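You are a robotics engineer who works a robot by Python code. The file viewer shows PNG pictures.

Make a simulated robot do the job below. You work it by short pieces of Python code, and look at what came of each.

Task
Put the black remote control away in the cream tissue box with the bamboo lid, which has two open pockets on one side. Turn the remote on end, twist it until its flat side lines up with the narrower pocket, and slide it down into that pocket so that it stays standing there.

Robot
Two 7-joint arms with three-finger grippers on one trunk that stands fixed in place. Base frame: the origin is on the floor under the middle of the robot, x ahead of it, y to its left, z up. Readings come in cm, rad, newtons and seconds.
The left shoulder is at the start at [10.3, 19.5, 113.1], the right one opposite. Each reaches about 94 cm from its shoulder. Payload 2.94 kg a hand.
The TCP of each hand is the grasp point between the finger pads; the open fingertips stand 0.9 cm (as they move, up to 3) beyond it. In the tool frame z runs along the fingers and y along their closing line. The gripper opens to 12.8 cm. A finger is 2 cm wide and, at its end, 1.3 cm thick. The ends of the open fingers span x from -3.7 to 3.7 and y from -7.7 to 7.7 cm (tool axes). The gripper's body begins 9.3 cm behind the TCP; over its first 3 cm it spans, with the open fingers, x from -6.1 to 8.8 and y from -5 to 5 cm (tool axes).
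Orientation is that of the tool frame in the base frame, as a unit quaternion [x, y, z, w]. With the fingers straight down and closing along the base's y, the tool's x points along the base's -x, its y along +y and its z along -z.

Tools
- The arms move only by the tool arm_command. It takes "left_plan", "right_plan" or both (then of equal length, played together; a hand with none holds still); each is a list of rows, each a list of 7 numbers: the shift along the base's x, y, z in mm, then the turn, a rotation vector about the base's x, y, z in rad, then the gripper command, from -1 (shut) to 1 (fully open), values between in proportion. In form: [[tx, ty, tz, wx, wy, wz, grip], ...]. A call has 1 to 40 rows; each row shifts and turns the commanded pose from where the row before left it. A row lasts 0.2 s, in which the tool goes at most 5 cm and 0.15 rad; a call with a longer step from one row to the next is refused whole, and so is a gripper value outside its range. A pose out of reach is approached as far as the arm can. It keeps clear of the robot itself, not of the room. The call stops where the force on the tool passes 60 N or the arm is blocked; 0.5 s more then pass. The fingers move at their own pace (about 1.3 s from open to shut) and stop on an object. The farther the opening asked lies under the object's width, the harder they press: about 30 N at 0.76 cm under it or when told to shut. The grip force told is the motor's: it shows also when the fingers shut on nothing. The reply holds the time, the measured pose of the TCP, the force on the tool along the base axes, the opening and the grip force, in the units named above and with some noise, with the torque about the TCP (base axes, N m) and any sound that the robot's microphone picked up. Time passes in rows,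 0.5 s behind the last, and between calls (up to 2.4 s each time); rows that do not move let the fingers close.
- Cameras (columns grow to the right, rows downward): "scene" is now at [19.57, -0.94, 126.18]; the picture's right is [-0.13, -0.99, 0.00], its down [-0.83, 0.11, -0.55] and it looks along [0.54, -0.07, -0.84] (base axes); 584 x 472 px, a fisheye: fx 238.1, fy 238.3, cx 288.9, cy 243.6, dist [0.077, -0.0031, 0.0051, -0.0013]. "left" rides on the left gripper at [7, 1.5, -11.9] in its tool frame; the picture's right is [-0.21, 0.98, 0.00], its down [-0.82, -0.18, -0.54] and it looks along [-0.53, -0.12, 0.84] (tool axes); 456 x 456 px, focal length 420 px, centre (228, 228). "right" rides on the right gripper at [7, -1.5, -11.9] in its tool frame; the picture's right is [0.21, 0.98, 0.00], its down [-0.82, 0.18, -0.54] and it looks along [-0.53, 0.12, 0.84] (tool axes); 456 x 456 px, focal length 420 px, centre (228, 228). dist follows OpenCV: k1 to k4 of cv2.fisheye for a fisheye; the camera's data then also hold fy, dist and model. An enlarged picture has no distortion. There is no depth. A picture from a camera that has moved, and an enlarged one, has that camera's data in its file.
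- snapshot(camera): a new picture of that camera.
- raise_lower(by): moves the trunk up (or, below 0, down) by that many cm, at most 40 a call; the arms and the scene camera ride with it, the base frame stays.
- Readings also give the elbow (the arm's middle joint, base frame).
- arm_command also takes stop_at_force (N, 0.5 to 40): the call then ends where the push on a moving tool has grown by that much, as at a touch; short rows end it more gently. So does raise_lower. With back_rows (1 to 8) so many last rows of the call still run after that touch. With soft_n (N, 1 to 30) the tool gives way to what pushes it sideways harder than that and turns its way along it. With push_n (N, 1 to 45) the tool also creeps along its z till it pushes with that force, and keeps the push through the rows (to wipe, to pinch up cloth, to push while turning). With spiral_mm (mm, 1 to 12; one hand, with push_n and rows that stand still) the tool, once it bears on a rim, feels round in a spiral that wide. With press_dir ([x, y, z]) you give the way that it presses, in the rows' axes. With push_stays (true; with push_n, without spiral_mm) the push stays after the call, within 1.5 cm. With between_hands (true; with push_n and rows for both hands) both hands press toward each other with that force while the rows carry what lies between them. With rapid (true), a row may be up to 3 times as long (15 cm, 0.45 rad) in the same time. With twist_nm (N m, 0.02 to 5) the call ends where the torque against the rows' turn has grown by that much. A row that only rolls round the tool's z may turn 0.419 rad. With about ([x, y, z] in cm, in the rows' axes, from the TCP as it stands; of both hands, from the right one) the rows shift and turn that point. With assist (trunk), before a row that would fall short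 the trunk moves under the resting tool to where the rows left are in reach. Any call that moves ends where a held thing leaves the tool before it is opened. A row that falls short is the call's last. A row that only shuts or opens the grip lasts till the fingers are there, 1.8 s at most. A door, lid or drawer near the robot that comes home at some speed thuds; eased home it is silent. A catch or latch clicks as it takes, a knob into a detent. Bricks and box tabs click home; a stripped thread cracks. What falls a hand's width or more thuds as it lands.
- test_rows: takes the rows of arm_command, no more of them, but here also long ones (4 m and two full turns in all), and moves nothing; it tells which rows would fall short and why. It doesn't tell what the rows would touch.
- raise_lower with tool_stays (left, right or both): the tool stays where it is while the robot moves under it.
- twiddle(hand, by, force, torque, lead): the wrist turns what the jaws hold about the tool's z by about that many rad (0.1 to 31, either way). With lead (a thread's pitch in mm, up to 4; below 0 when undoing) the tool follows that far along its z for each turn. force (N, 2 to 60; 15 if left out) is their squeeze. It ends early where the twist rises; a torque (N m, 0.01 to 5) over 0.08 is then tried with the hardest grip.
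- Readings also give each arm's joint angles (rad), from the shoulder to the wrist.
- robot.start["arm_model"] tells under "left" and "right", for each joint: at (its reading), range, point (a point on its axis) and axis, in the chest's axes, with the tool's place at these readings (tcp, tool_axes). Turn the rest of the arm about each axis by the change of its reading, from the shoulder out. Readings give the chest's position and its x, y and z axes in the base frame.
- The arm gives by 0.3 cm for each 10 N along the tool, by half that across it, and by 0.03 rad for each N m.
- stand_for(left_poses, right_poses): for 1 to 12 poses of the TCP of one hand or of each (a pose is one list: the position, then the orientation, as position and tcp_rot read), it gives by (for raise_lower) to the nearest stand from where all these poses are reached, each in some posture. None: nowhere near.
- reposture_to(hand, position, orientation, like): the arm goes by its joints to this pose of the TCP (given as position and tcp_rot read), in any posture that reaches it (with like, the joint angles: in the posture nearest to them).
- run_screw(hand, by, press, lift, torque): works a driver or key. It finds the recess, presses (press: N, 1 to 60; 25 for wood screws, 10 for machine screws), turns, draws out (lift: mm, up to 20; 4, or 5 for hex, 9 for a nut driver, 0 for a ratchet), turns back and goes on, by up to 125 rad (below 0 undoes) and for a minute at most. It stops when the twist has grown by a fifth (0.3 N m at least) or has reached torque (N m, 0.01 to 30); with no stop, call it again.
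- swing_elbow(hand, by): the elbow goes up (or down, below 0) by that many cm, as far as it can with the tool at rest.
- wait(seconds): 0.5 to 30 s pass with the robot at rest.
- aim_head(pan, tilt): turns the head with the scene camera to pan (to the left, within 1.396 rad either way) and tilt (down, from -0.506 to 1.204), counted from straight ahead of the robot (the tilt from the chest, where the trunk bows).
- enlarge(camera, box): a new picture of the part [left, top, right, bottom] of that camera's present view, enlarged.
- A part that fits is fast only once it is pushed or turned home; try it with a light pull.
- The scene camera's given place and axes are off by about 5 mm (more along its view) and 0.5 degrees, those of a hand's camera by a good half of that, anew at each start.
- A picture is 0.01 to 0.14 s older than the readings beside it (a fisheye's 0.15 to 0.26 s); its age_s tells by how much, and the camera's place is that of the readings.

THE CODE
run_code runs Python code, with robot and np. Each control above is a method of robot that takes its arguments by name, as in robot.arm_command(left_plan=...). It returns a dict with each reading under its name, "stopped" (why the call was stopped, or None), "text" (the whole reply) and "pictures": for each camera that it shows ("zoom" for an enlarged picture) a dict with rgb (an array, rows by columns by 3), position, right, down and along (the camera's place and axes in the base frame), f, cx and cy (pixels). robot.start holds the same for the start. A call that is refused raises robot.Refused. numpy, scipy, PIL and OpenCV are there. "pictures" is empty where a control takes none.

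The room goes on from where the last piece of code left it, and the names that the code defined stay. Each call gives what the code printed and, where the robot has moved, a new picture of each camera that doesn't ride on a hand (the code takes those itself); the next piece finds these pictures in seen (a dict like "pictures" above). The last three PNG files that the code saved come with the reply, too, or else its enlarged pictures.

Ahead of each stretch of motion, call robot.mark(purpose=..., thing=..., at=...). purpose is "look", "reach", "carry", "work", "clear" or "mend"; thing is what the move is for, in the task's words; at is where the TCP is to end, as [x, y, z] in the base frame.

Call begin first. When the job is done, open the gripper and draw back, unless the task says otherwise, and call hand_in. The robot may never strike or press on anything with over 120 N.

Request:
begin()

```text
The code runs in /workdir/runs/start0.
time_s: 0.0
left_position: [62.15, 33.25, 67.45]
left_tcp_rot: [-0.001, 1.0, 0.0, 0.0]
left_contact_force: [-0.3, -0.3, 0.6]
left_wrist_torque: [0.03, 0.03, -0.01]
left_opening: 12.79
left_gripper_force: 0.1
left_joint angles: [1.028, 0.932, -0.408, 1.379, 0.97, -1.562, 0.372]
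left_elbow: [29.88, 43.34, 93.08]
right_position: [28.71, -39.59, 68.77]
right_tcp_rot: [0.001, 1.0, 0.0, 0.0]
right_contact_force: [-0.9, 0.0, -0.6]
right_wrist_torque: [0.0, -0.02, 0.0]
right_opening: 12.8
right_gripper_force: 0.0
right_joint angles: [-0.257, 1.66, -0.03, 2.26, 1.044, -0.876, 0.841]
right_elbow: [10.05, -56.21, 115.31]
trunk travel left (down, up): [-34.9, 19.8]
chest position: [6.51, -0.01, 114.13]
chest axes: [[0.8475, 0.0002, -0.5307], [-0.0002, 1.0, 0.0], [0.5307, 0.0001, 0.8475]]
head pan, tilt: [-0.131, 0.993]
at 0 s; pictures: scene
```

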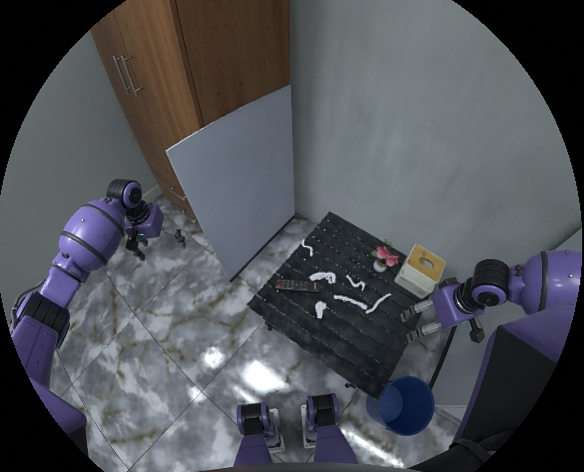

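```python
import pprint
from PIL import Image
s=robot.start
for k,v in s.items():
    if k not in('pictures','text'): print(k, v)
p=s['pictures']['scene']
print({k:v for k,v in p.items() if k!='rgb'})
z1=robot.enlarge(camera='scene',box=[240,190,460,410])
z2=robot.enlarge(camera='scene',box=[365,225,455,315])
z3=robot.enlarge(camera='scene',box=[260,245,345,330])
print(z1['text'])
for z in (z1,z2,z3):
    print({k:(v if k!='rgb' else v.shape) for k,v in z['pictures']['zoom'].items()})
```

```text
stopped None
time_s 0.0
left_position [62.15, 33.25, 67.45]
left_tcp_rot [-0.001, 1.0, 0.0, 0.0]
left_contact_force [-0.3, -0.3, 0.6]
left_wrist_torque [0.03, 0.03, -0.01]
left_opening 12.79
left_gripper_force 0.1
left_joint angles [1.028, 0.932, -0.408, 1.379, 0.97, -1.562, 0.372]
left_elbow [29.88, 43.34, 93.08]
right_position [28.71, -39.59, 68.77]
right_tcp_rot [0.001, 1.0, 0.0, 0.0]
right_contact_force [-0.9, 0.0, -0.6]
right_wrist_torque [0.0, -0.02, 0.0]
right_opening 12.8
right_gripper_force 0.0
right_joint angles [-0.257, 1.66, -0.03, 2.26, 1.044, -0.876, 0.841]
right_elbow [10.05, -56.21, 115.31]
trunk travel left (down, up) [-34.9, 19.8]
chest position [6.51, -0.01, 114.13]
chest axes [[0.8475, 0.0002, -0.5307], [-0.0002, 1.0, 0.0], [0.5307, 0.0001, 0.8475]]
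head pan, tilt [-0.131, 0.993]
arm_model {'left': {'at': [1.02835, 0.93201, -0.40893, 1.37898, 0.97058, -1.56242, 0.37141], 'range': [[-1.15192, 2.96706], [-0.40143, 2.56563], [-2.56563, 2.56563], [0.03491, 2.51327], [-2.86234, 2.86234], [-2.00713, 2.00713], [-3.00197, 3.00197]], 'point': [[2.0, 12.56, 0.0], [3.85, 19.55, 1.0], [11.39, 27.06, -1.44], [31.11, 43.0, -5.45], [41.37, 41.51, -1.21], [59.51, 33.22, 9.93], [62.43, 33.22, 5.27]], 'axis': [[0.0, -0.9553, -0.2955], [0.5163, -0.2531, 0.8182], [-0.691, -0.6875, 0.2234], [0.2589, -0.5239, -0.8115], [-0.7942, 0.3627, -0.4875], [-0.3074, -0.9319, -0.1925], [-0.5308, 0.0, 0.8475]], 'slides': [False, False, False, False, False, False, False], 'tcp': [72.15, 33.22, -10.24], 'tool_axes': [[-0.8475, -0.0002, -0.5308], [-0.0002, 1.0, -0.0001], [0.5308, 0.0, -0.8475]]}, 'right': {'at': [-0.25726, 1.66016, -0.03002, 2.26038, 1.04353, -0.87633, 0.84142], 'range': [[-1.15192, 2.96706], [-0.40143, 2.56563], [-2.56563, 2.56563], [0.03491, 2.51327], [-2.86234, 2.86234], [-2.00713, 2.00713], [-3.00197, 3.00197]], 'point': [[2.0, -12.56, 0.0], [1.45, -19.84, 0.07], [0.87, -30.69, 1.11], [2.52, -56.26, 2.7], [12.62, -52.66, -0.52], [30.3, -39.58, -6.7], [33.22, -39.58, -11.36]], 'axis': [[0.0, -0.9553, 0.2955], [-0.9671, 0.0752, 0.2431], [-0.0532, -0.994, 0.0958], [0.2777, 0.0774, 0.9575], [0.7739, 0.5726, -0.2708], [0.6317, -0.6664, 0.3961], [0.5309, -0.0005, -0.8474]], 'slides': [False, False, False, False, False, False, False], 'tcp': [42.93, -39.59, -26.87], 'tool_axes': [[-0.8474, 0.0, -0.5309], [0.0002, 1.0, -0.0005], [0.5309, -0.0005, -0.8474]]}}
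{'position': array([ 19.57,  -0.94, 126.18]), 'right': array([-0.1311, -0.9914,  0.    ]), 'down': array([-0.8302,  0.1098, -0.5466]), 'along': array([ 0.5419, -0.0717, -0.8374]), 'f': 238.1, 'cx': 288.9, 'cy': 243.6, 'fy': 238.3, 'dist': array([ 0.077 , -0.0031,  0.0051, -0.0013]), 'model': 'fisheye', 'age_s': 0.214}
2.02 times; it has an f, cx and cy of its own
{'position': array([ 19.57,  -0.94, 126.18]), 'right': array([-0.1311, -0.9914,  0.    ]), 'down': array([-0.8302,  0.1098, -0.5466]), 'along': array([ 0.5419, -0.0717, -0.8374]), 'f': 480.2, 'cx': 114.3, 'cy': 127.1, 'age_s': 0.214, 'rgb': (584, 584, 3)}
{'position': array([ 19.57,  -0.94, 126.18]), 'right': array([-0.1311, -0.9914,  0.    ]), 'down': array([-0.8302,  0.1098, -0.5466]), 'along': array([ 0.5419, -0.0717, -0.8374]), 'f': 1185.9, 'cx': -389.9, 'cy': 135.6, 'age_s': 0.214, 'rgb': (584, 584, 3)}
{'position': array([ 19.57,  -0.94, 126.18]), 'right': array([-0.1311, -0.9914,  0.    ]), 'down': array([-0.8302,  0.1098, -0.5466]), 'along': array([ 0.5419, -0.0717, -0.8374]), 'f': 1558.2, 'cx': 197.1, 'cy': -9.4, 'age_s': 0.214, 'rgb': (584, 584, 3)}
at 0 s; pictures: 002_zoom.png, 003_zoom.png, 004_zoom.png
```

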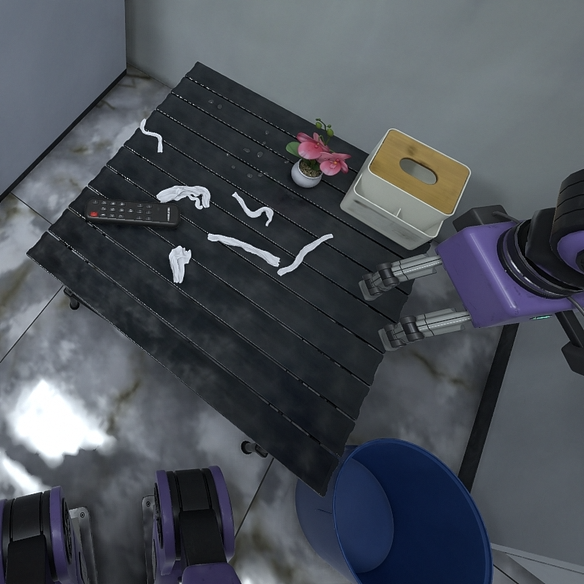

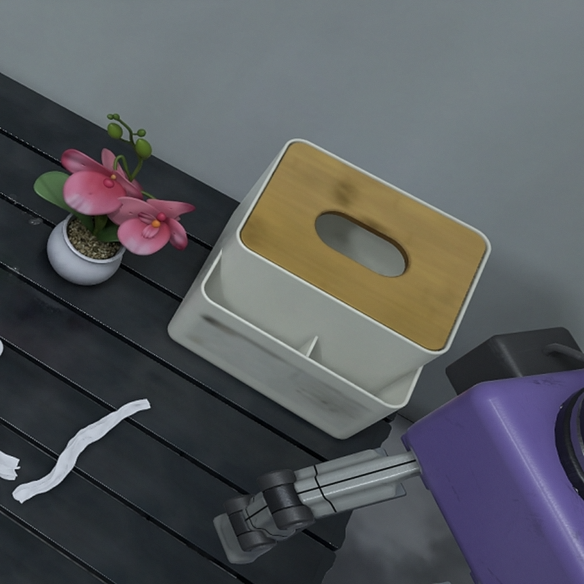

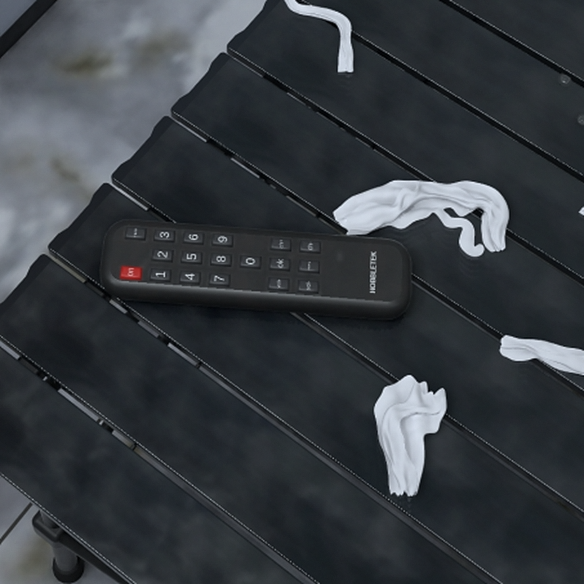

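```python
Z1=z1['pictures']['zoom'];Z2=z2['pictures']['zoom'];Z3=z3['pictures']['zoom']
R0=robot.snapshot(camera='right')['pictures']['right']
L0=robot.snapshot(camera='left')['pictures']['left']
def save(p,name,sc=2):
    im=Image.fromarray(p['rgb']); im=im.resize((im.width*sc,im.height*sc),Image.LANCZOS); im.save(name)
save(R0,'r0.png');save(L0,'l0.png')
for p in (R0,L0): print({k:v for k,v in p.items() if k!='rgb'})
```

```text
{'position': array([ 21.59, -41.2 ,  80.71]), 'right': array([-0.2146,  0.9767, -0.0019]), 'down': array([0.8211, 0.1815, 0.5411]), 'along': array([ 0.5288,  0.1146, -0.8409]), 'f': 420.5, 'cx': 228.0, 'cy': 228.0, 'age_s': 0.035}
{'position': array([55.2 , 34.88, 79.38]), 'right': array([ 2.151e-01,  9.766e-01, -4.000e-04]), 'down': array([ 0.8222, -0.1809,  0.5397]), 'along': array([ 0.5269, -0.1164, -0.8419]), 'f': 420.5, 'cx': 228.0, 'cy': 228.0, 'age_s': 0.043}
at 0 s; pictures: r0.png, l0.png
```

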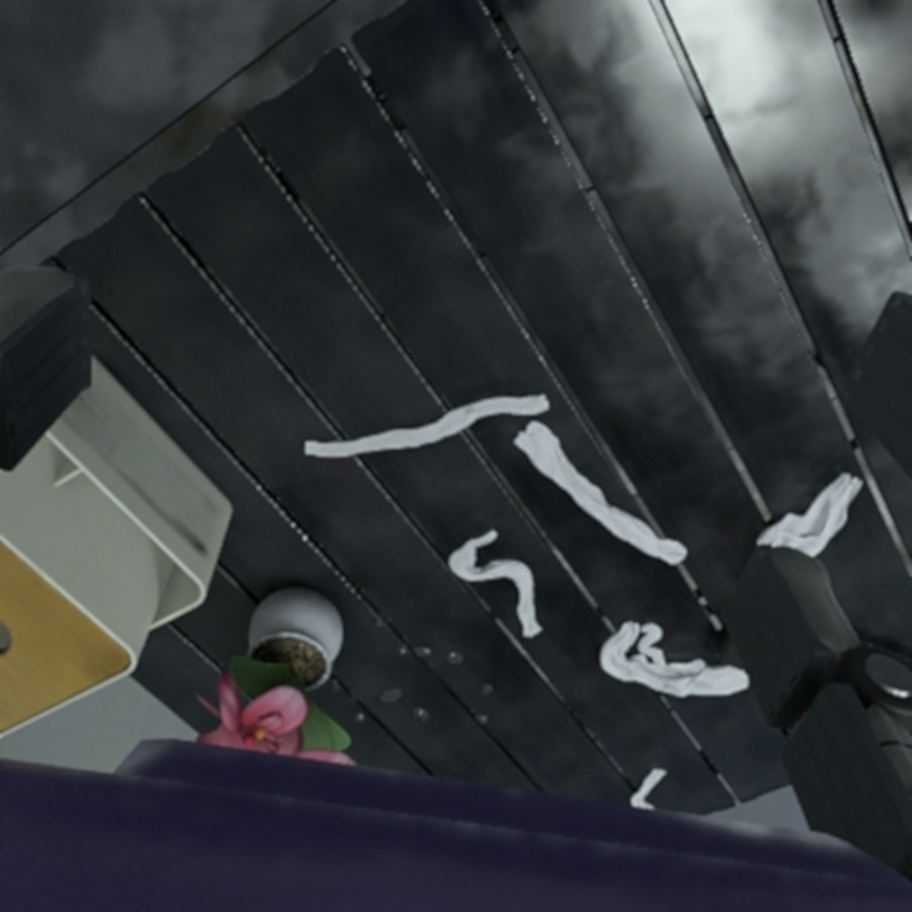

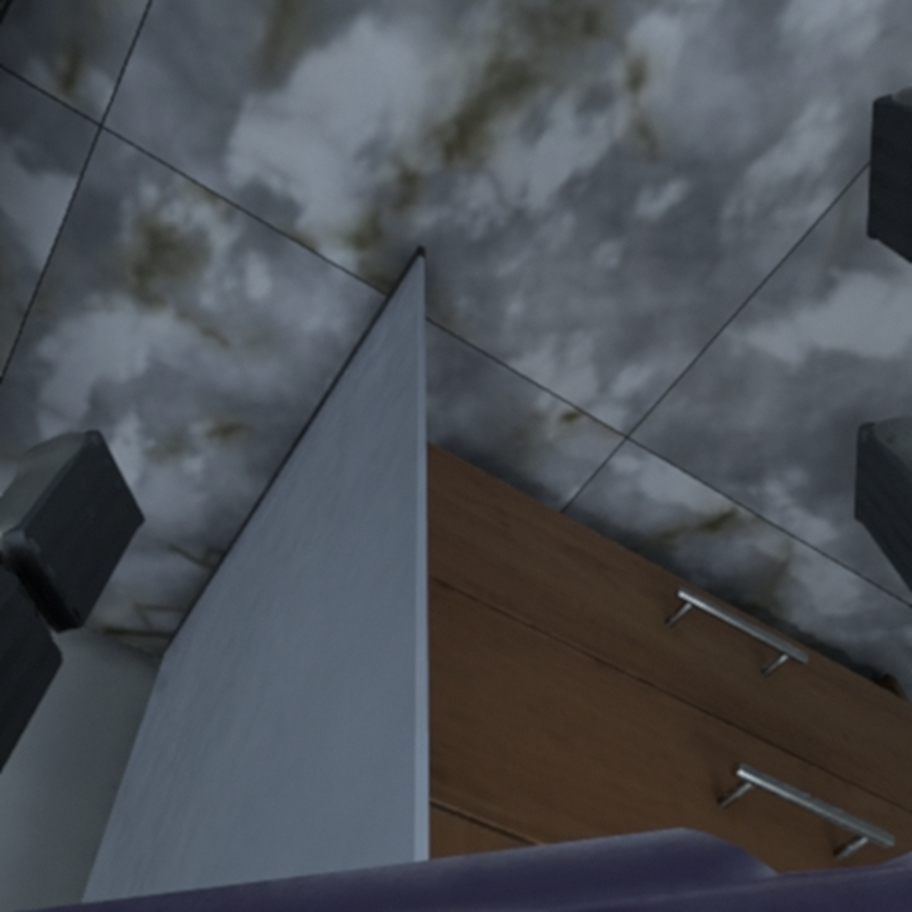

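```python
from scipy.spatial.transform import Rotation as Rot
np.set_printoptions(precision=3,suppress=True,linewidth=160)
import cv2
def ray(p,u,v):
    if p.get('model')=='fisheye':
        K=np.array([[p['f'],0,p['cx']],[0,p['fy'],p['cy']],[0,0,1.]])
        x,y=cv2.fisheye.undistortPoints(np.array([[[u,v]]],float),K,np.array(p['dist']))[0,0]
    else: x=(u-p['cx'])/p['f'];y=(v-p['cy'])/p['f']
    d=p['along']+x*p['right']+y*p['down']
    return np.array(p['position']),d/np.linalg.norm(d)
def tri(*obs):
    A=np.zeros((3,3));b=np.zeros(3);rs=[ray(*o) for o in obs]
    for o,d in rs:
        M=np.eye(3)-np.outer(d,d);A+=M;b+=M@o
    X=np.linalg.solve(A,b)
    return X,[round(float(np.linalg.norm(np.cross(X-o,d))),2) for o,d in rs]
def onz(p,u,v,z):
    o,d=ray(p,u,v);return o+d*(z-o[2])/d[2]
def proj(p,X):
    d=np.array(X)-p['position']
    return np.array([p['cx']+p['f']*(d@p['right'])/(d@p['along']),p['cy']+p['f']*(d@p['down'])/(d@p['along'])])
for n,a,b in [('pap1',(Z2,149,404),(306,448)),('pap2',(Z2,17,497),(548,403)),('lid',(Z2,239,240),(134,666)),('pock',(Z2,203,292),(203,595)),('divf',(Z2,306,355),(80,470)),('divb',(Z2,317,337),(56,484)),('pap3',(Z3,335,215),(748,680)),('pap4',(Z3,403,494),(851,477)),('pap5',(Z3,345,71),(659,771)),('pap6',(Z1,234,194),(532,634)),('boxbot',(Z2,169,333),(232,510))]:
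    print(n,*tri(a,(R0,b[0]/2,b[1]/2)))
e1=robot.enlarge(camera='scene',box=[390,240,450,300])
e2=robot.enlarge(camera='scene',box=[270,258,326,314])
e3=robot.enlarge(camera='scene',box=[100,20,584,472])
E1,E2,E3=[e['pictures']['zoom'] for e in (e1,e2,e3)]
```

```text
pap1 [ 44.96  -43.533  44.626] [0.49, 0.49]
pap2 [ 40.067 -32.216  43.953] [0.55, 0.55]
lid [ 52.264 -49.108  53.994] [0.23, 0.23]
pock [ 50.058 -46.871  51.089] [0.28, 0.28]
divf [ 45.123 -52.83   49.73 ] [0.29, 0.29]
divb [ 46.153 -53.959  49.855] [0.16, 0.16]
pap3 [ 57.182 -14.177  43.268] [0.45, 0.45]
pap4 [ 41.241 -14.881  43.091] [0.68, 0.68]
pap5 [ 66.672 -16.627  43.396] [0.59, 0.59]
pap6 [ 55.595 -28.722  43.816] [0.6, 0.6]
boxbot [ 49.849 -46.964  44.65 ] [0.33, 0.33]
at 0 s; pictures: 007_zoom.png, 008_zoom.png, 009_zoom.png
```

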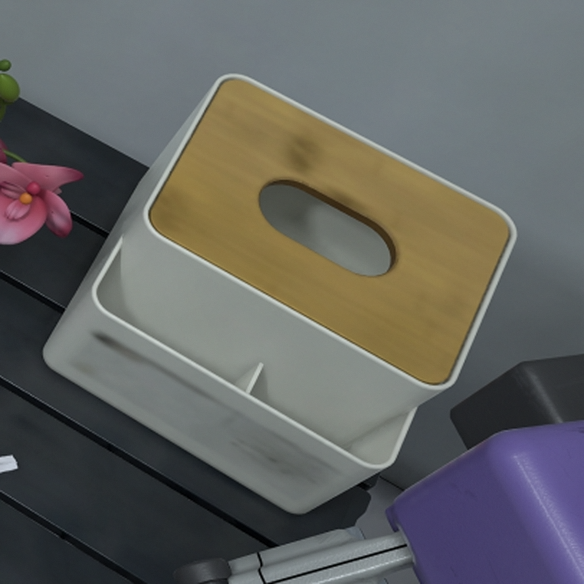

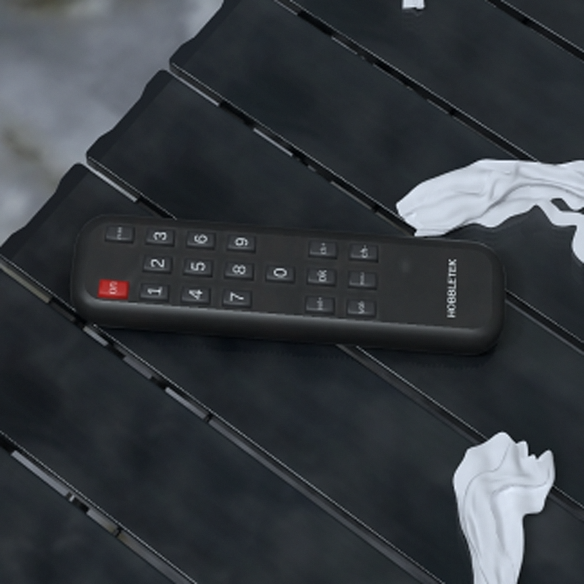

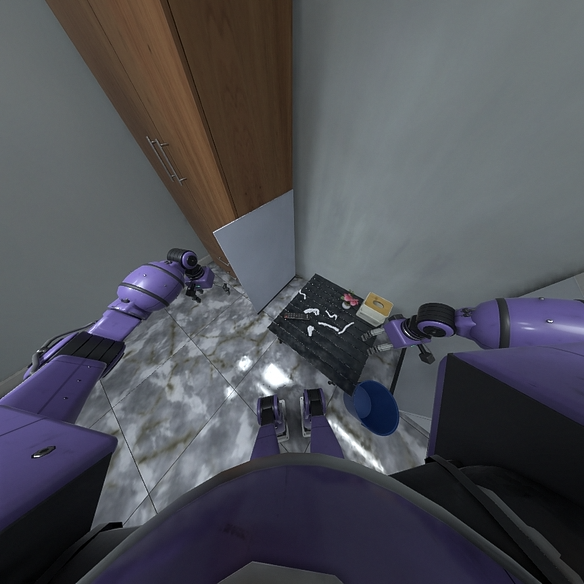

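```python
S0=robot.start['pictures']['scene']
print('table corners',[onz(Z1,*c,43) for c in [(197,62),(26,254),(324,496)]])
print('lid',[onz(E1,*c,54) for c in [(225,67),(522,218),(447,397),(138,225)]])
print('pocket',[onz(E1,*c,50.5) for c in [(89,305),(383,472),(249,394),(262,363),(122,238),(416,408)]])
print('bottom',[onz(E1,*c,43) for c in [(39,362),(298,517)]])
print('remote',[onz(E2,*c,45) for c in [(78,213),(507,243),(503,335),(70,310)]])
print('left panel base',[onz(S0,*c,0) for c in [(231,281),(295,216)]])
print('right panel base',[onz(Z1,*c,0) for c in [(500,335),(463,450)]])
print('wall base',[onz(Z1,*c,0) for c in [(127,72),(165,88)]])
print('left panel base L0',onz(L0,421/2,247/2,0),onz(L0,160/2,657/2,0))
def topview(p,z,x0,x1,y0,y1,res):
    xs=np.arange(x1,x0,-res);ys=np.arange(y1,y0,-res)
    X,Y=np.meshgrid(xs,ys,indexing='ij')
    D=np.stack([X,Y,np.full_like(X,z)],-1)-p['position']
    a=D@p['along'];u=p['cx']+p['f']*(D@p['right'])/a;v=p['cy']+p['f']*(D@p['down'])/a
    return cv2.remap(p['rgb'],u.astype('f4'),v.astype('f4'),cv2.INTER_CUBIC)
Image.fromarray(topview(Z1,43,0,90,-80,20,0.1)).save('top.png')
e4=robot.enlarge(camera='scene',box=[385,240,565,420])
save(e4['pictures']['zoom'],'e4.png',2)
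e5=robot.enlarge(camera='scene',box=[95,165,205,275])
save(e5['pictures']['zoom'],'e5.png',2)
```

```text
table corners [array([ 88.428, -28.982,  43.   ]), array([48.934, 10.888, 43.   ]), array([  9.439, -28.745,  43.   ])]
lid [array([ 59.912, -56.308,  54.   ]), array([ 50.027, -66.387,  54.   ]), array([ 42.074, -58.317,  54.   ]), array([ 52.038, -48.348,  54.   ])]
pocket [array([ 49.806, -46.534,  50.5  ]), array([ 40.154, -56.389,  50.5  ]), array([ 44.508, -52.076,  50.5  ]), array([ 45.895, -53.375,  50.5  ]), array([ 53.031, -49.573,  50.5  ]), array([ 42.845, -59.405,  50.5  ])]
bottom [array([ 50.062, -47.211,  43.   ]), array([ 40.584, -56.637,  43.   ])]
remote [array([57.463, -0.713, 45.   ]), array([ 53.885, -17.718,  45.   ]), array([ 50.068, -16.757,  45.   ]), array([53.338,  0.016, 45.   ])]
left panel base [array([79.765, 25.29 , -0.   ]), array([123.113, -18.868,  -0.   ])]
right panel base [array([ 28.636, -97.329,   0.   ]), array([  7.889, -76.104,  -0.   ])]
wall base [array([122.786, -18.941,   0.   ]), array([114.362, -30.431,  -0.   ])]
left panel base L0 [80.707 25.764  0.   ] [127.333 -21.178   0.   ]
at 0 s; pictures: top.png, e4.png, e5.png
```

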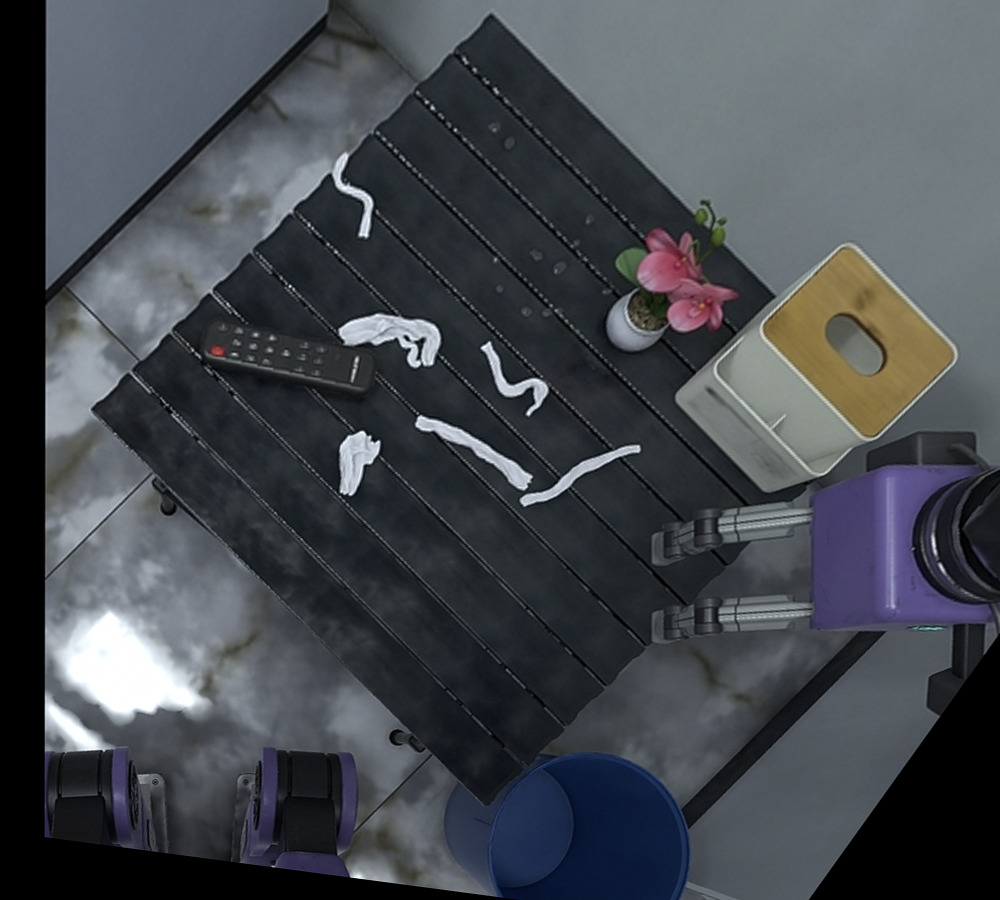

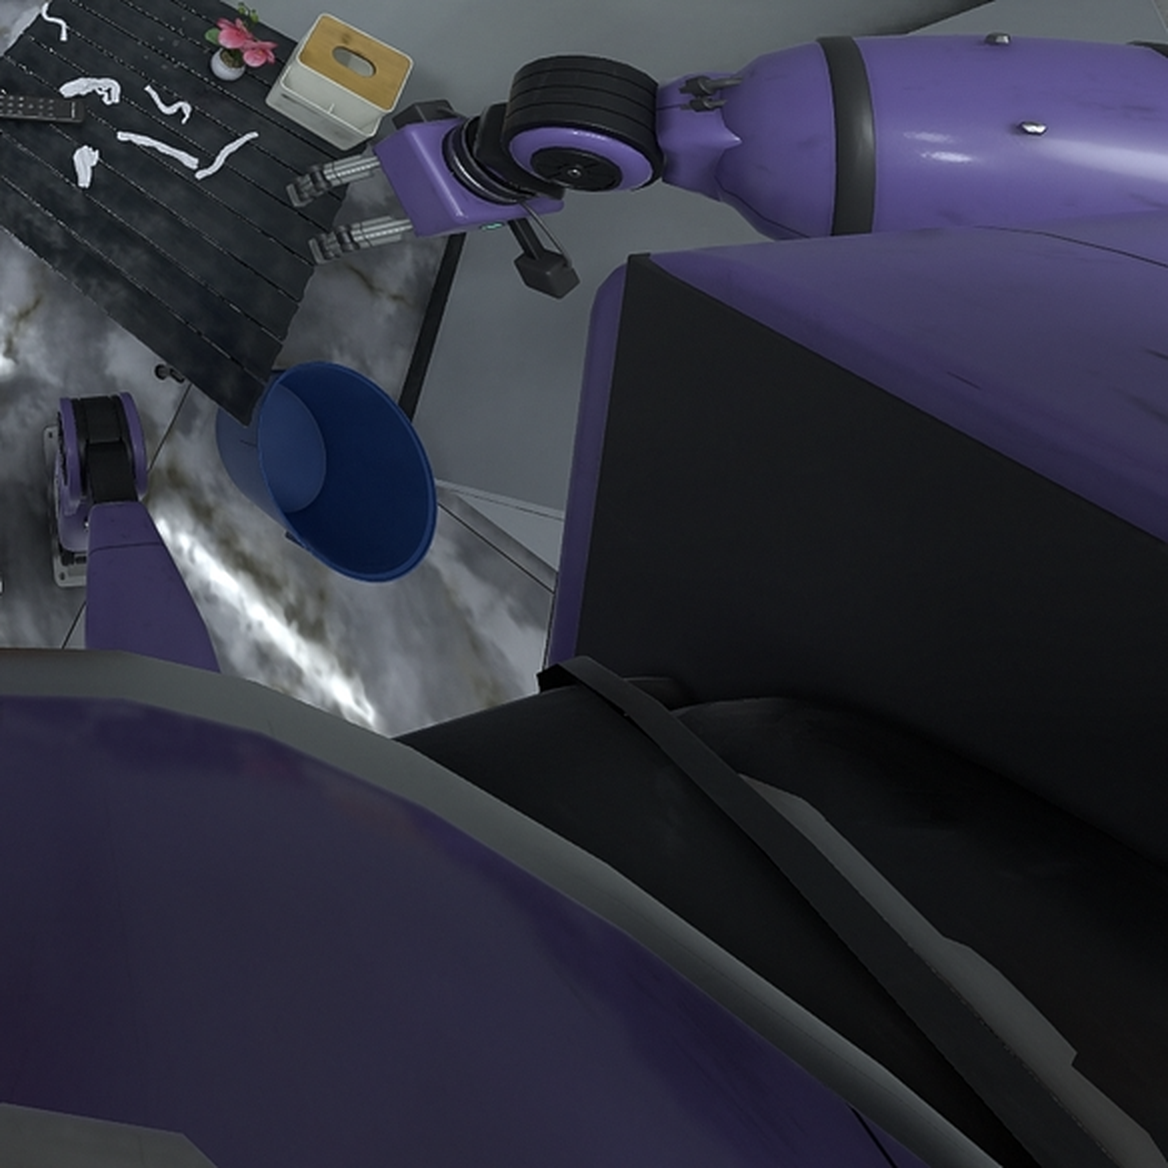

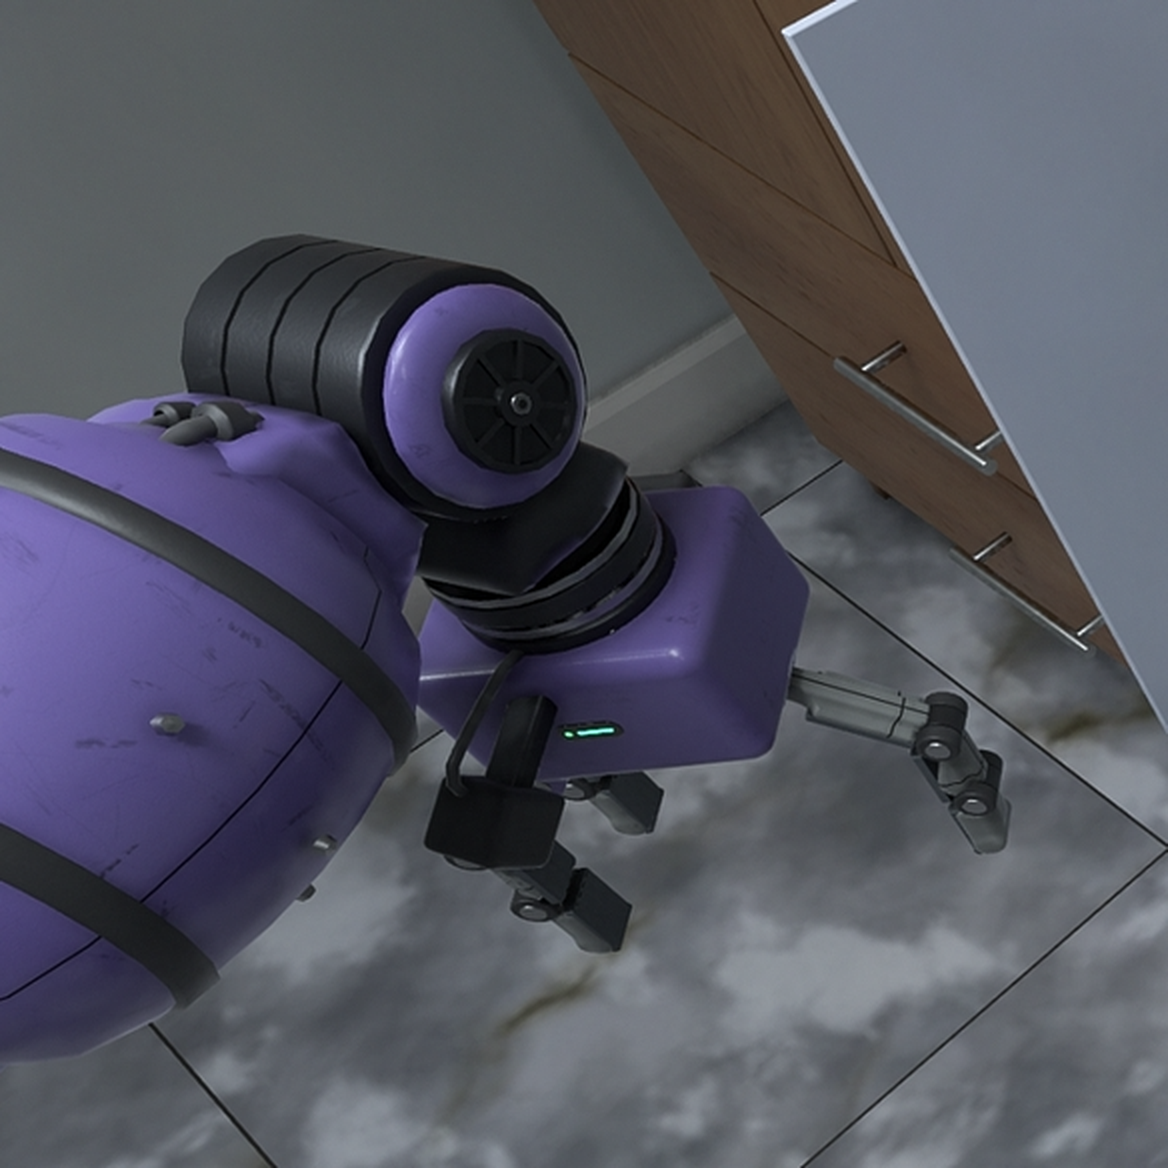

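```python
from scipy.optimize import least_squares
AM=robot.start['arm_model']['right']
CP=np.array(robot.start['chest position']);CA=np.array(robot.start['chest axes']).T
def fk(q,CP=CP,CA=CA):
    R=np.eye(3);t=np.zeros(3);pts=[]
    for i in range(7):
        p=np.array(AM['point'][i]);a=np.array(AM['axis'][i]);a=a/np.linalg.norm(a)
        pts.append(R@p+t)
        Ri=Rot.from_rotvec(a*(q[i]-AM['at'][i])).as_matrix()
        t=R@(p-Ri@p)+t;R=R@Ri
    return CP+CA@(R@np.array(AM['tcp'])+t),CA@R@np.array(AM['tool_axes']).T,[CP+CA@p for p in pts]
lo,hi=np.array(AM['range']).T
def ik(P,Rm,q0):
    def f(q):
        p,R,_=fk(q);return np.r_[p-P,30*Rot.from_matrix(R@Rm.T).as_rotvec(),0.3*(q-q0)]
    r=least_squares(f,np.clip(q0,lo+1e-3,hi-1e-3),bounds=(lo,hi));return r.x,np.linalg.norm(r.fun[:6])
def frame(x,z):
    z=np.array(z,float);z/=np.linalg.norm(z);x=np.array(x,float);x-=z*(x@z);x/=np.linalg.norm(x);return np.c_[x,np.cross(z,x),z]
q0=np.array(AM['at']);print(fk(q0)[:2])
P0=np.array(s['right_position']);Rm0=Rot.from_quat(s['right_tcp_rot']).as_matrix()
def seg(Pa,Ra,Pb,Rb,n,g):
    w=Rot.from_matrix(Rb@Ra.T).as_rotvec()
    return [[*((np.array(Pb)-Pa)*10/n),*(w/n),g] for _ in range(n)]
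for sg in (1,-1):
    Rg=frame([0.2*sg,0.98*sg,0],[0,0,-1]);Ri=frame([0,0,sg],[.707,-.707,0])
    W=[(P0,Rm0),(np.array([54.4,-5.3,57]),Rg),(np.array([54.4,-5.3,46]),Rg),(np.array([54.4,-5.3,55]),Rg),(np.array([42,-54,66]),Ri),(np.array([42,-54,55.5]),Ri)]
    q=q0.copy();rows=[]
    for (Pa,Ra),(Pb,Rb),n in zip(W[:-1],W[1:],[13,3,2,16,3]):
        w=Rot.from_matrix(Rb@Ra.T).as_rotvec()
        for t in np.linspace(0,1,11)[1:]:
            q,e=ik(Pa+(Pb-Pa)*t,Rot.from_rotvec(w*t).as_matrix()@Ra,q)
        print(sg,Pb,q,round(e,2),fk(q)[2][3],np.linalg.norm(w))
        rows+=seg(Pa,Ra,Pb,Rb,n,1)
    print(robot.test_rows(right_plan=rows)['text'])
h1=robot.enlarge(camera='right',box=[0,170,200,370]);H1=h1['pictures']['zoom'];print(h1['text'],{k:v for k,v in H1.items() if k!='rgb'},H1['rgb'].shape)
save(H1,'h1.png',2)
print(h1.keys())
```

```text
(array([ 28.641, -39.594,  68.575]), array([[-1.   , -0.   ,  0.   ],
       [-0.   ,  1.   , -0.   ],
       [-0.   , -0.001, -1.   ]]))
1 [54.4 -5.3 57. ] [ 0.954  0.344 -0.479  1.454  0.435 -1.647  2.445] 0.0 [ 27.213 -25.289  81.073] 1.7701134358362036
1 [54.4 -5.3 46. ] [ 0.975  0.264 -0.521  1.074  0.396 -1.326  2.368] 0.0 [ 27.318 -22.205  80.725] 0.0
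1 [54.4 -5.3 55. ] [ 0.951  0.333 -0.489  1.397  0.425 -1.592  2.433] 0.0 [ 27.035 -24.929  80.916] 0.0
1 [ 42 -54  66] [ 0.335 -0.164  0.822  1.634  0.184  0.248  3.002] 0.0 [  1.978 -15.385  77.196] 2.4586459943001446
1 [ 42.  -54.   55.5] [ 0.403 -0.023  0.765  1.16   0.252  0.584  3.002] 0.0 [  5.02  -20.065  76.453] 0.0
every row is in reach
-1 [54.4 -5.3 57. ] [ 1.189  0.622 -0.971  1.465  0.837 -1.409 -0.376] 0.0 [ 34.527 -31.516  88.278] 1.3714792177535897
-1 [54.4 -5.3 46. ] [ 1.158  0.463 -1.026  1.083  0.787 -1.159 -0.511] 0.0 [ 33.186 -26.48   85.273] 0.0
-1 [54.4 -5.3 55. ] [ 1.18   0.599 -0.983  1.408  0.823 -1.367 -0.396] 0.0 [ 34.231 -30.841  87.684] 0.0
-1 [ 42 -54  66] [ 0.074  0.368  0.132  1.62  -1.593 -0.782  2.145] 0.0 [ -4.524 -33.241  81.529] 2.4586459943001446
-1 [ 42.  -54.   55.5] [ 0.246  0.391 -0.001  1.152 -1.802 -0.936  2.514] 0.0 [  1.825 -33.175  79.532] 0.0
every row is in reach
2.28 times; it has an f, cx and cy of its own {'position': array([ 21.59, -41.2 ,  80.71]), 'right': array([-0.215,  0.977, -0.002]), 'down': array([0.821, 0.181, 0.541]), 'along': array([ 0.529,  0.115, -0.841]), 'f': 958.7, 'cx': 519.8, 'cy': 132.2, 'age_s': 0.035} (456, 456, 3)
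dict_keys(['stopped', 'text', '2.28 times; it has an f, cx and cy of its own', 'pictures'])
at 0 s; pictures: scene, h1.png
```

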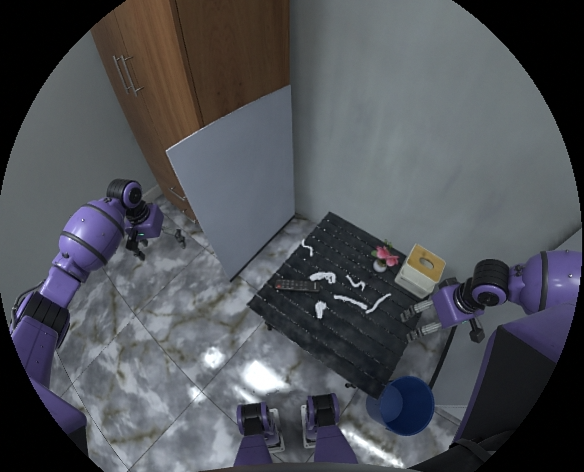

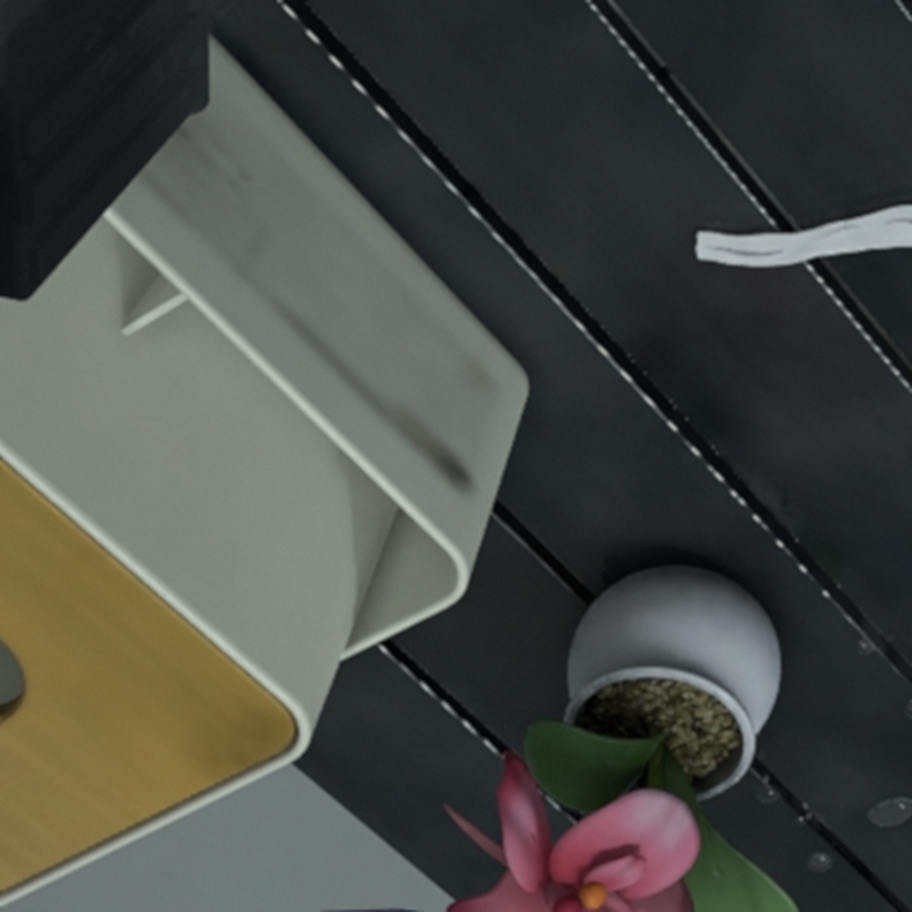

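```python
CMD={'P':np.array([28.68,-39.6,68.77]),'R':frame([-1,0,0],[0,0,-1]),'g':1.0}
def ease(n,a=0.25):
    t=(np.arange(n)+.5)/n
    v=np.minimum(1,np.minimum(t,1-t)/a);v=np.sin(v*np.pi/2)
    return np.r_[0,np.cumsum(v)/v.sum()]
def rows_from(poses,gs):
    rows=[];Pa,Ra=CMD['P'],CMD['R']
    for (Pb,Rb),g in zip(poses,gs):
        rows.append([*map(float,(Pb-Pa)*10),*map(float,Rot.from_matrix(Rb@Ra.T).as_rotvec()),float(g)]);Pa,Ra=Pb,Rb
    return rows
def line(P,Rm,n,g=None):
    P=np.array(P,float);w=Rot.from_matrix(Rm@CMD['R'].T).as_rotvec();ss=ease(n)[1:]
    g=CMD['g'] if g is None else g
    return [(CMD['P']+(P-CMD['P'])*t,Rot.from_rotvec(w*t).as_matrix()@CMD['R']) for t in ss],[CMD['g']+(g-CMD['g'])*t for t in ss]
def show(r):
    for k in ('stopped','time_s','right_position','right_tcp_rot','right_contact_force','right_wrist_torque','right_opening','right_gripper_force','right_joint angles','right_elbow','chest position'): print(k,r.get(k))
def play(poses,gs,**kw):
    r=robot.arm_command(right_plan=rows_from(poses,gs),**kw)
    CMD.update(P=poses[-1][0],R=poses[-1][1],g=gs[-1])
    print(r['text']);return r
G=lambda w:w/6.4-1
Rg=frame([0.2,0.98,0],[0,0,-1])
robot.mark(purpose='reach',thing='black remote control',at=[54.5,-5.0,56])
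r1=play(*line([54.5,-5.0,56],Rg,16,G(7.5)))
print(r1['pictures'].keys())
R1=robot.snapshot(camera='right')['pictures']['right'];save(R1,'r1.png')
F1=robot.enlarge(camera='scene',box=[240,210,350,320])['pictures']['zoom'];save(F1,'f1.png')
B1=robot.enlarge(camera='scene',box=[390,240,450,300])['pictures']['zoom'];save(B1,'b1.png')
for p in (R1,F1): print({k:v for k,v in p.items() if k!='rgb'})
```

```text
time_s: 3.6
left_position: [62.15, 33.25, 67.46]
left_tcp_rot: [-0.001, 1.0, 0.0, 0.0]
left_contact_force: [0.8, -0.2, -0.5]
left_wrist_torque: [0.03, 0.03, -0.01]
left_opening: 12.79
left_gripper_force: 0.0
left_joint angles: [1.028, 0.932, -0.408, 1.381, 0.97, -1.562, 0.372]
left_elbow: [29.88, 43.34, 93.08]
right_position: [54.59, -5.04, 56.09]
right_tcp_rot: [0.774, 0.634, -0.001, 0.001]
right_contact_force: [0.2, -0.6, -0.5]
right_wrist_torque: [0.04, 0.0, 0.0]
right_opening: 7.53
right_gripper_force: 0.0
right_joint angles: [0.956, 0.323, -0.478, 1.414, 0.414, -1.621, 2.429]
right_elbow: [27.05, -24.3, 80.99]
right joints allow a turn about the tool's z of: [1.222, -5.934]
trunk travel left (down, up): [-34.9, 19.8]
chest position: [6.51, -0.01, 114.11]
chest axes: [[0.8474, 0.0, -0.5309], [0.0, 1.0, 0.0], [0.5309, 0.0, 0.8474]]
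head pan, tilt: [-0.131, 0.993]
dict_keys([])
{'position': array([54.36,  2.33, 67.94]), 'right': array([ 1.  ,  0.02, -0.  ]), 'down': array([ 0.017, -0.839,  0.543]), 'along': array([ 0.011, -0.543, -0.84 ]), 'f': 420.5, 'cx': 228.0, 'cy': 228.0, 'age_s': 0.019}
{'position': array([ 19.58,  -0.94, 126.16]), 'right': array([-0.131, -0.991,  0.   ]), 'down': array([-0.83 ,  0.11 , -0.547]), 'along': array([ 0.542, -0.072, -0.837]), 'f': 1212.8, 'cx': 258.7, 'cy': 175.9, 'age_s': 0.199}
at 4 s; pictures: scene, r1.png, f1.png, b1.png
```

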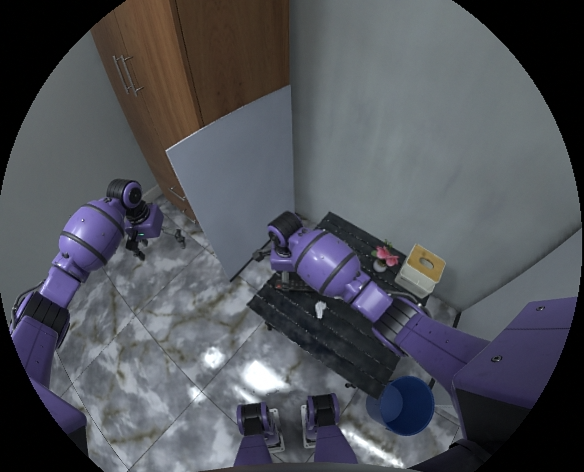

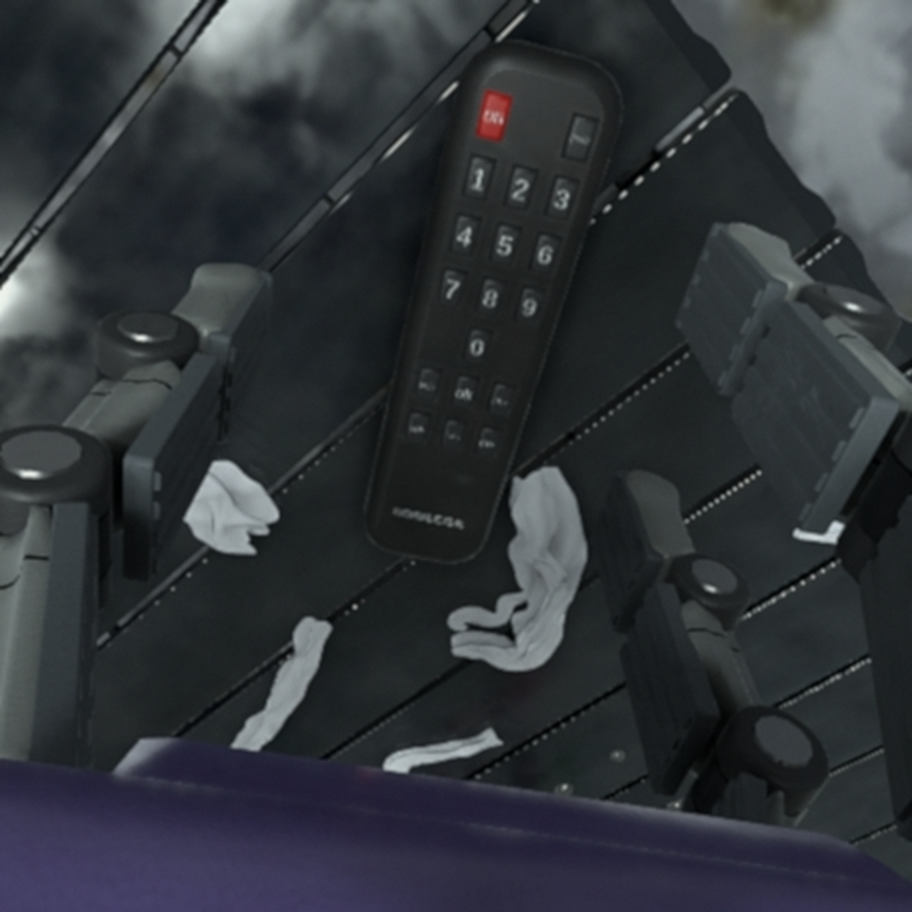

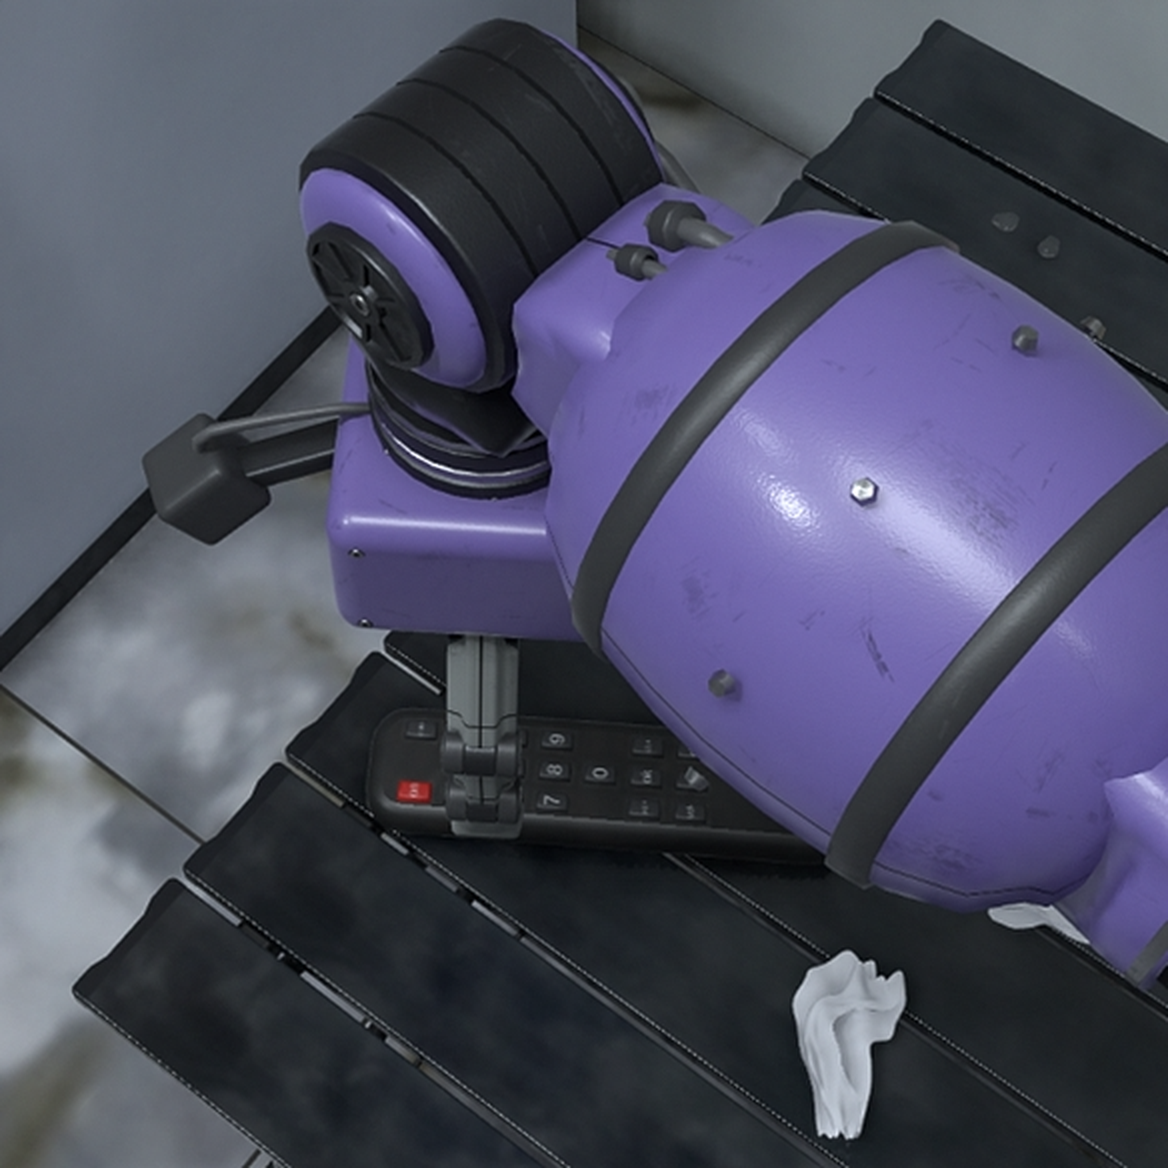

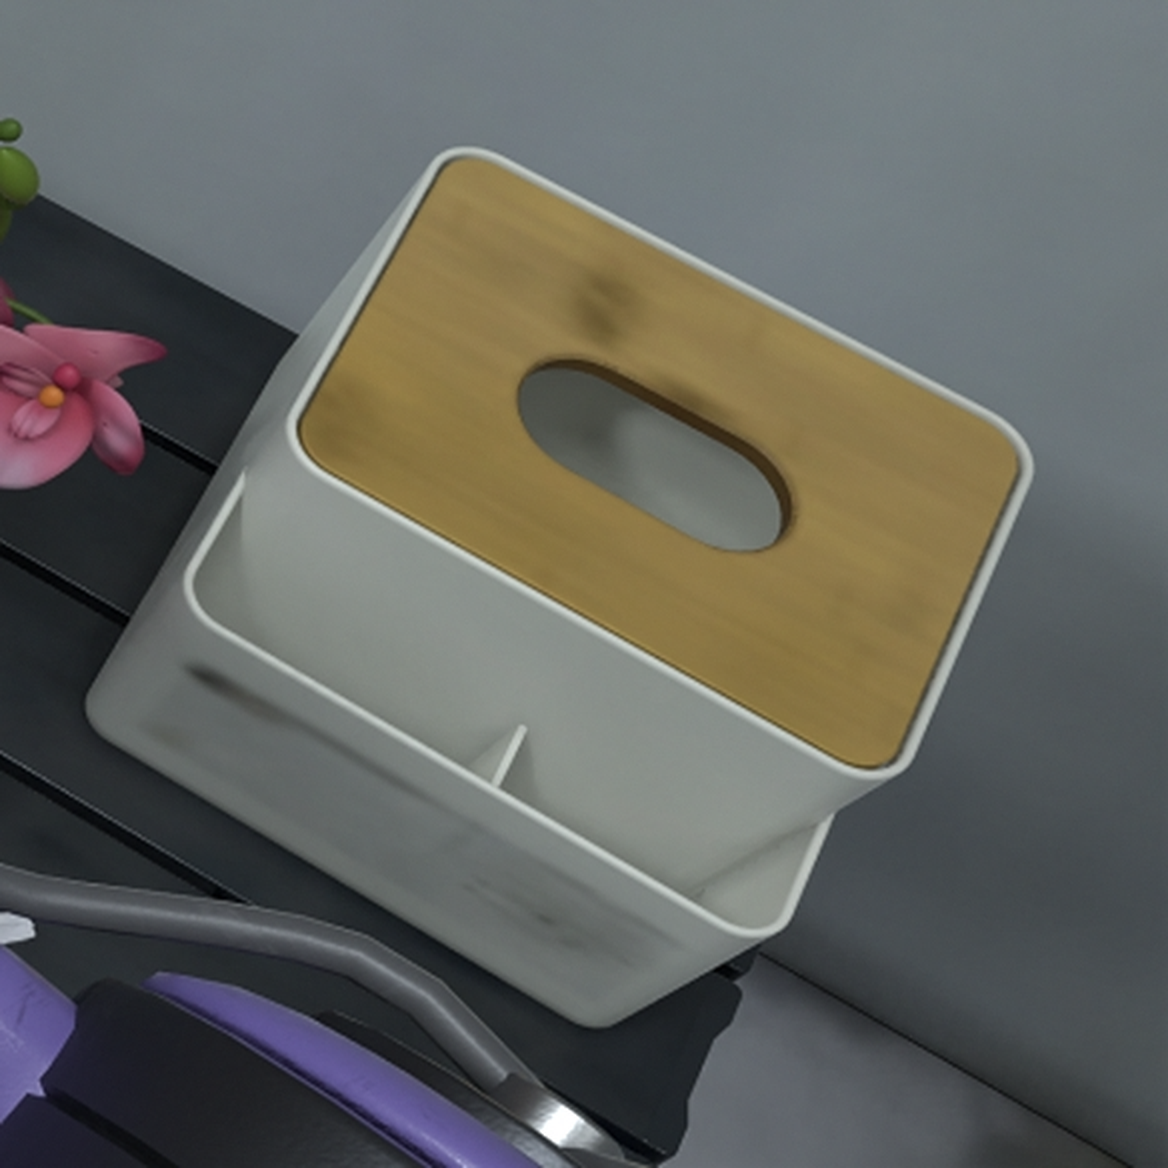

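```python
R1a=robot.enlarge(camera='right',box=[170,10,340,180])['pictures']['zoom'];save(R1a,'r1a.png')
R1b=robot.enlarge(camera='right',box=[80,170,310,400])['pictures']['zoom'];save(R1b,'r1b.png')
save(Z3,'z3.png')
for p in (R1a,R1b): print({k:v for k,v in p.items() if k!='rgb'})
```

```text
{'position': array([54.36,  2.33, 67.94]), 'right': array([ 1.  ,  0.02, -0.  ]), 'down': array([ 0.017, -0.839,  0.543]), 'along': array([ 0.011, -0.543, -0.84 ]), 'f': 1127.8, 'cx': 155.6, 'cy': 584.8, 'age_s': 0.019}
{'position': array([54.36,  2.33, 67.94]), 'right': array([ 1.  ,  0.02, -0.  ]), 'down': array([ 0.017, -0.839,  0.543]), 'along': array([ 0.011, -0.543, -0.84 ]), 'f': 833.6, 'cx': 293.4, 'cy': 115.0, 'age_s': 0.019}
at 4 s; pictures: r1a.png, r1b.png, z3.png
```

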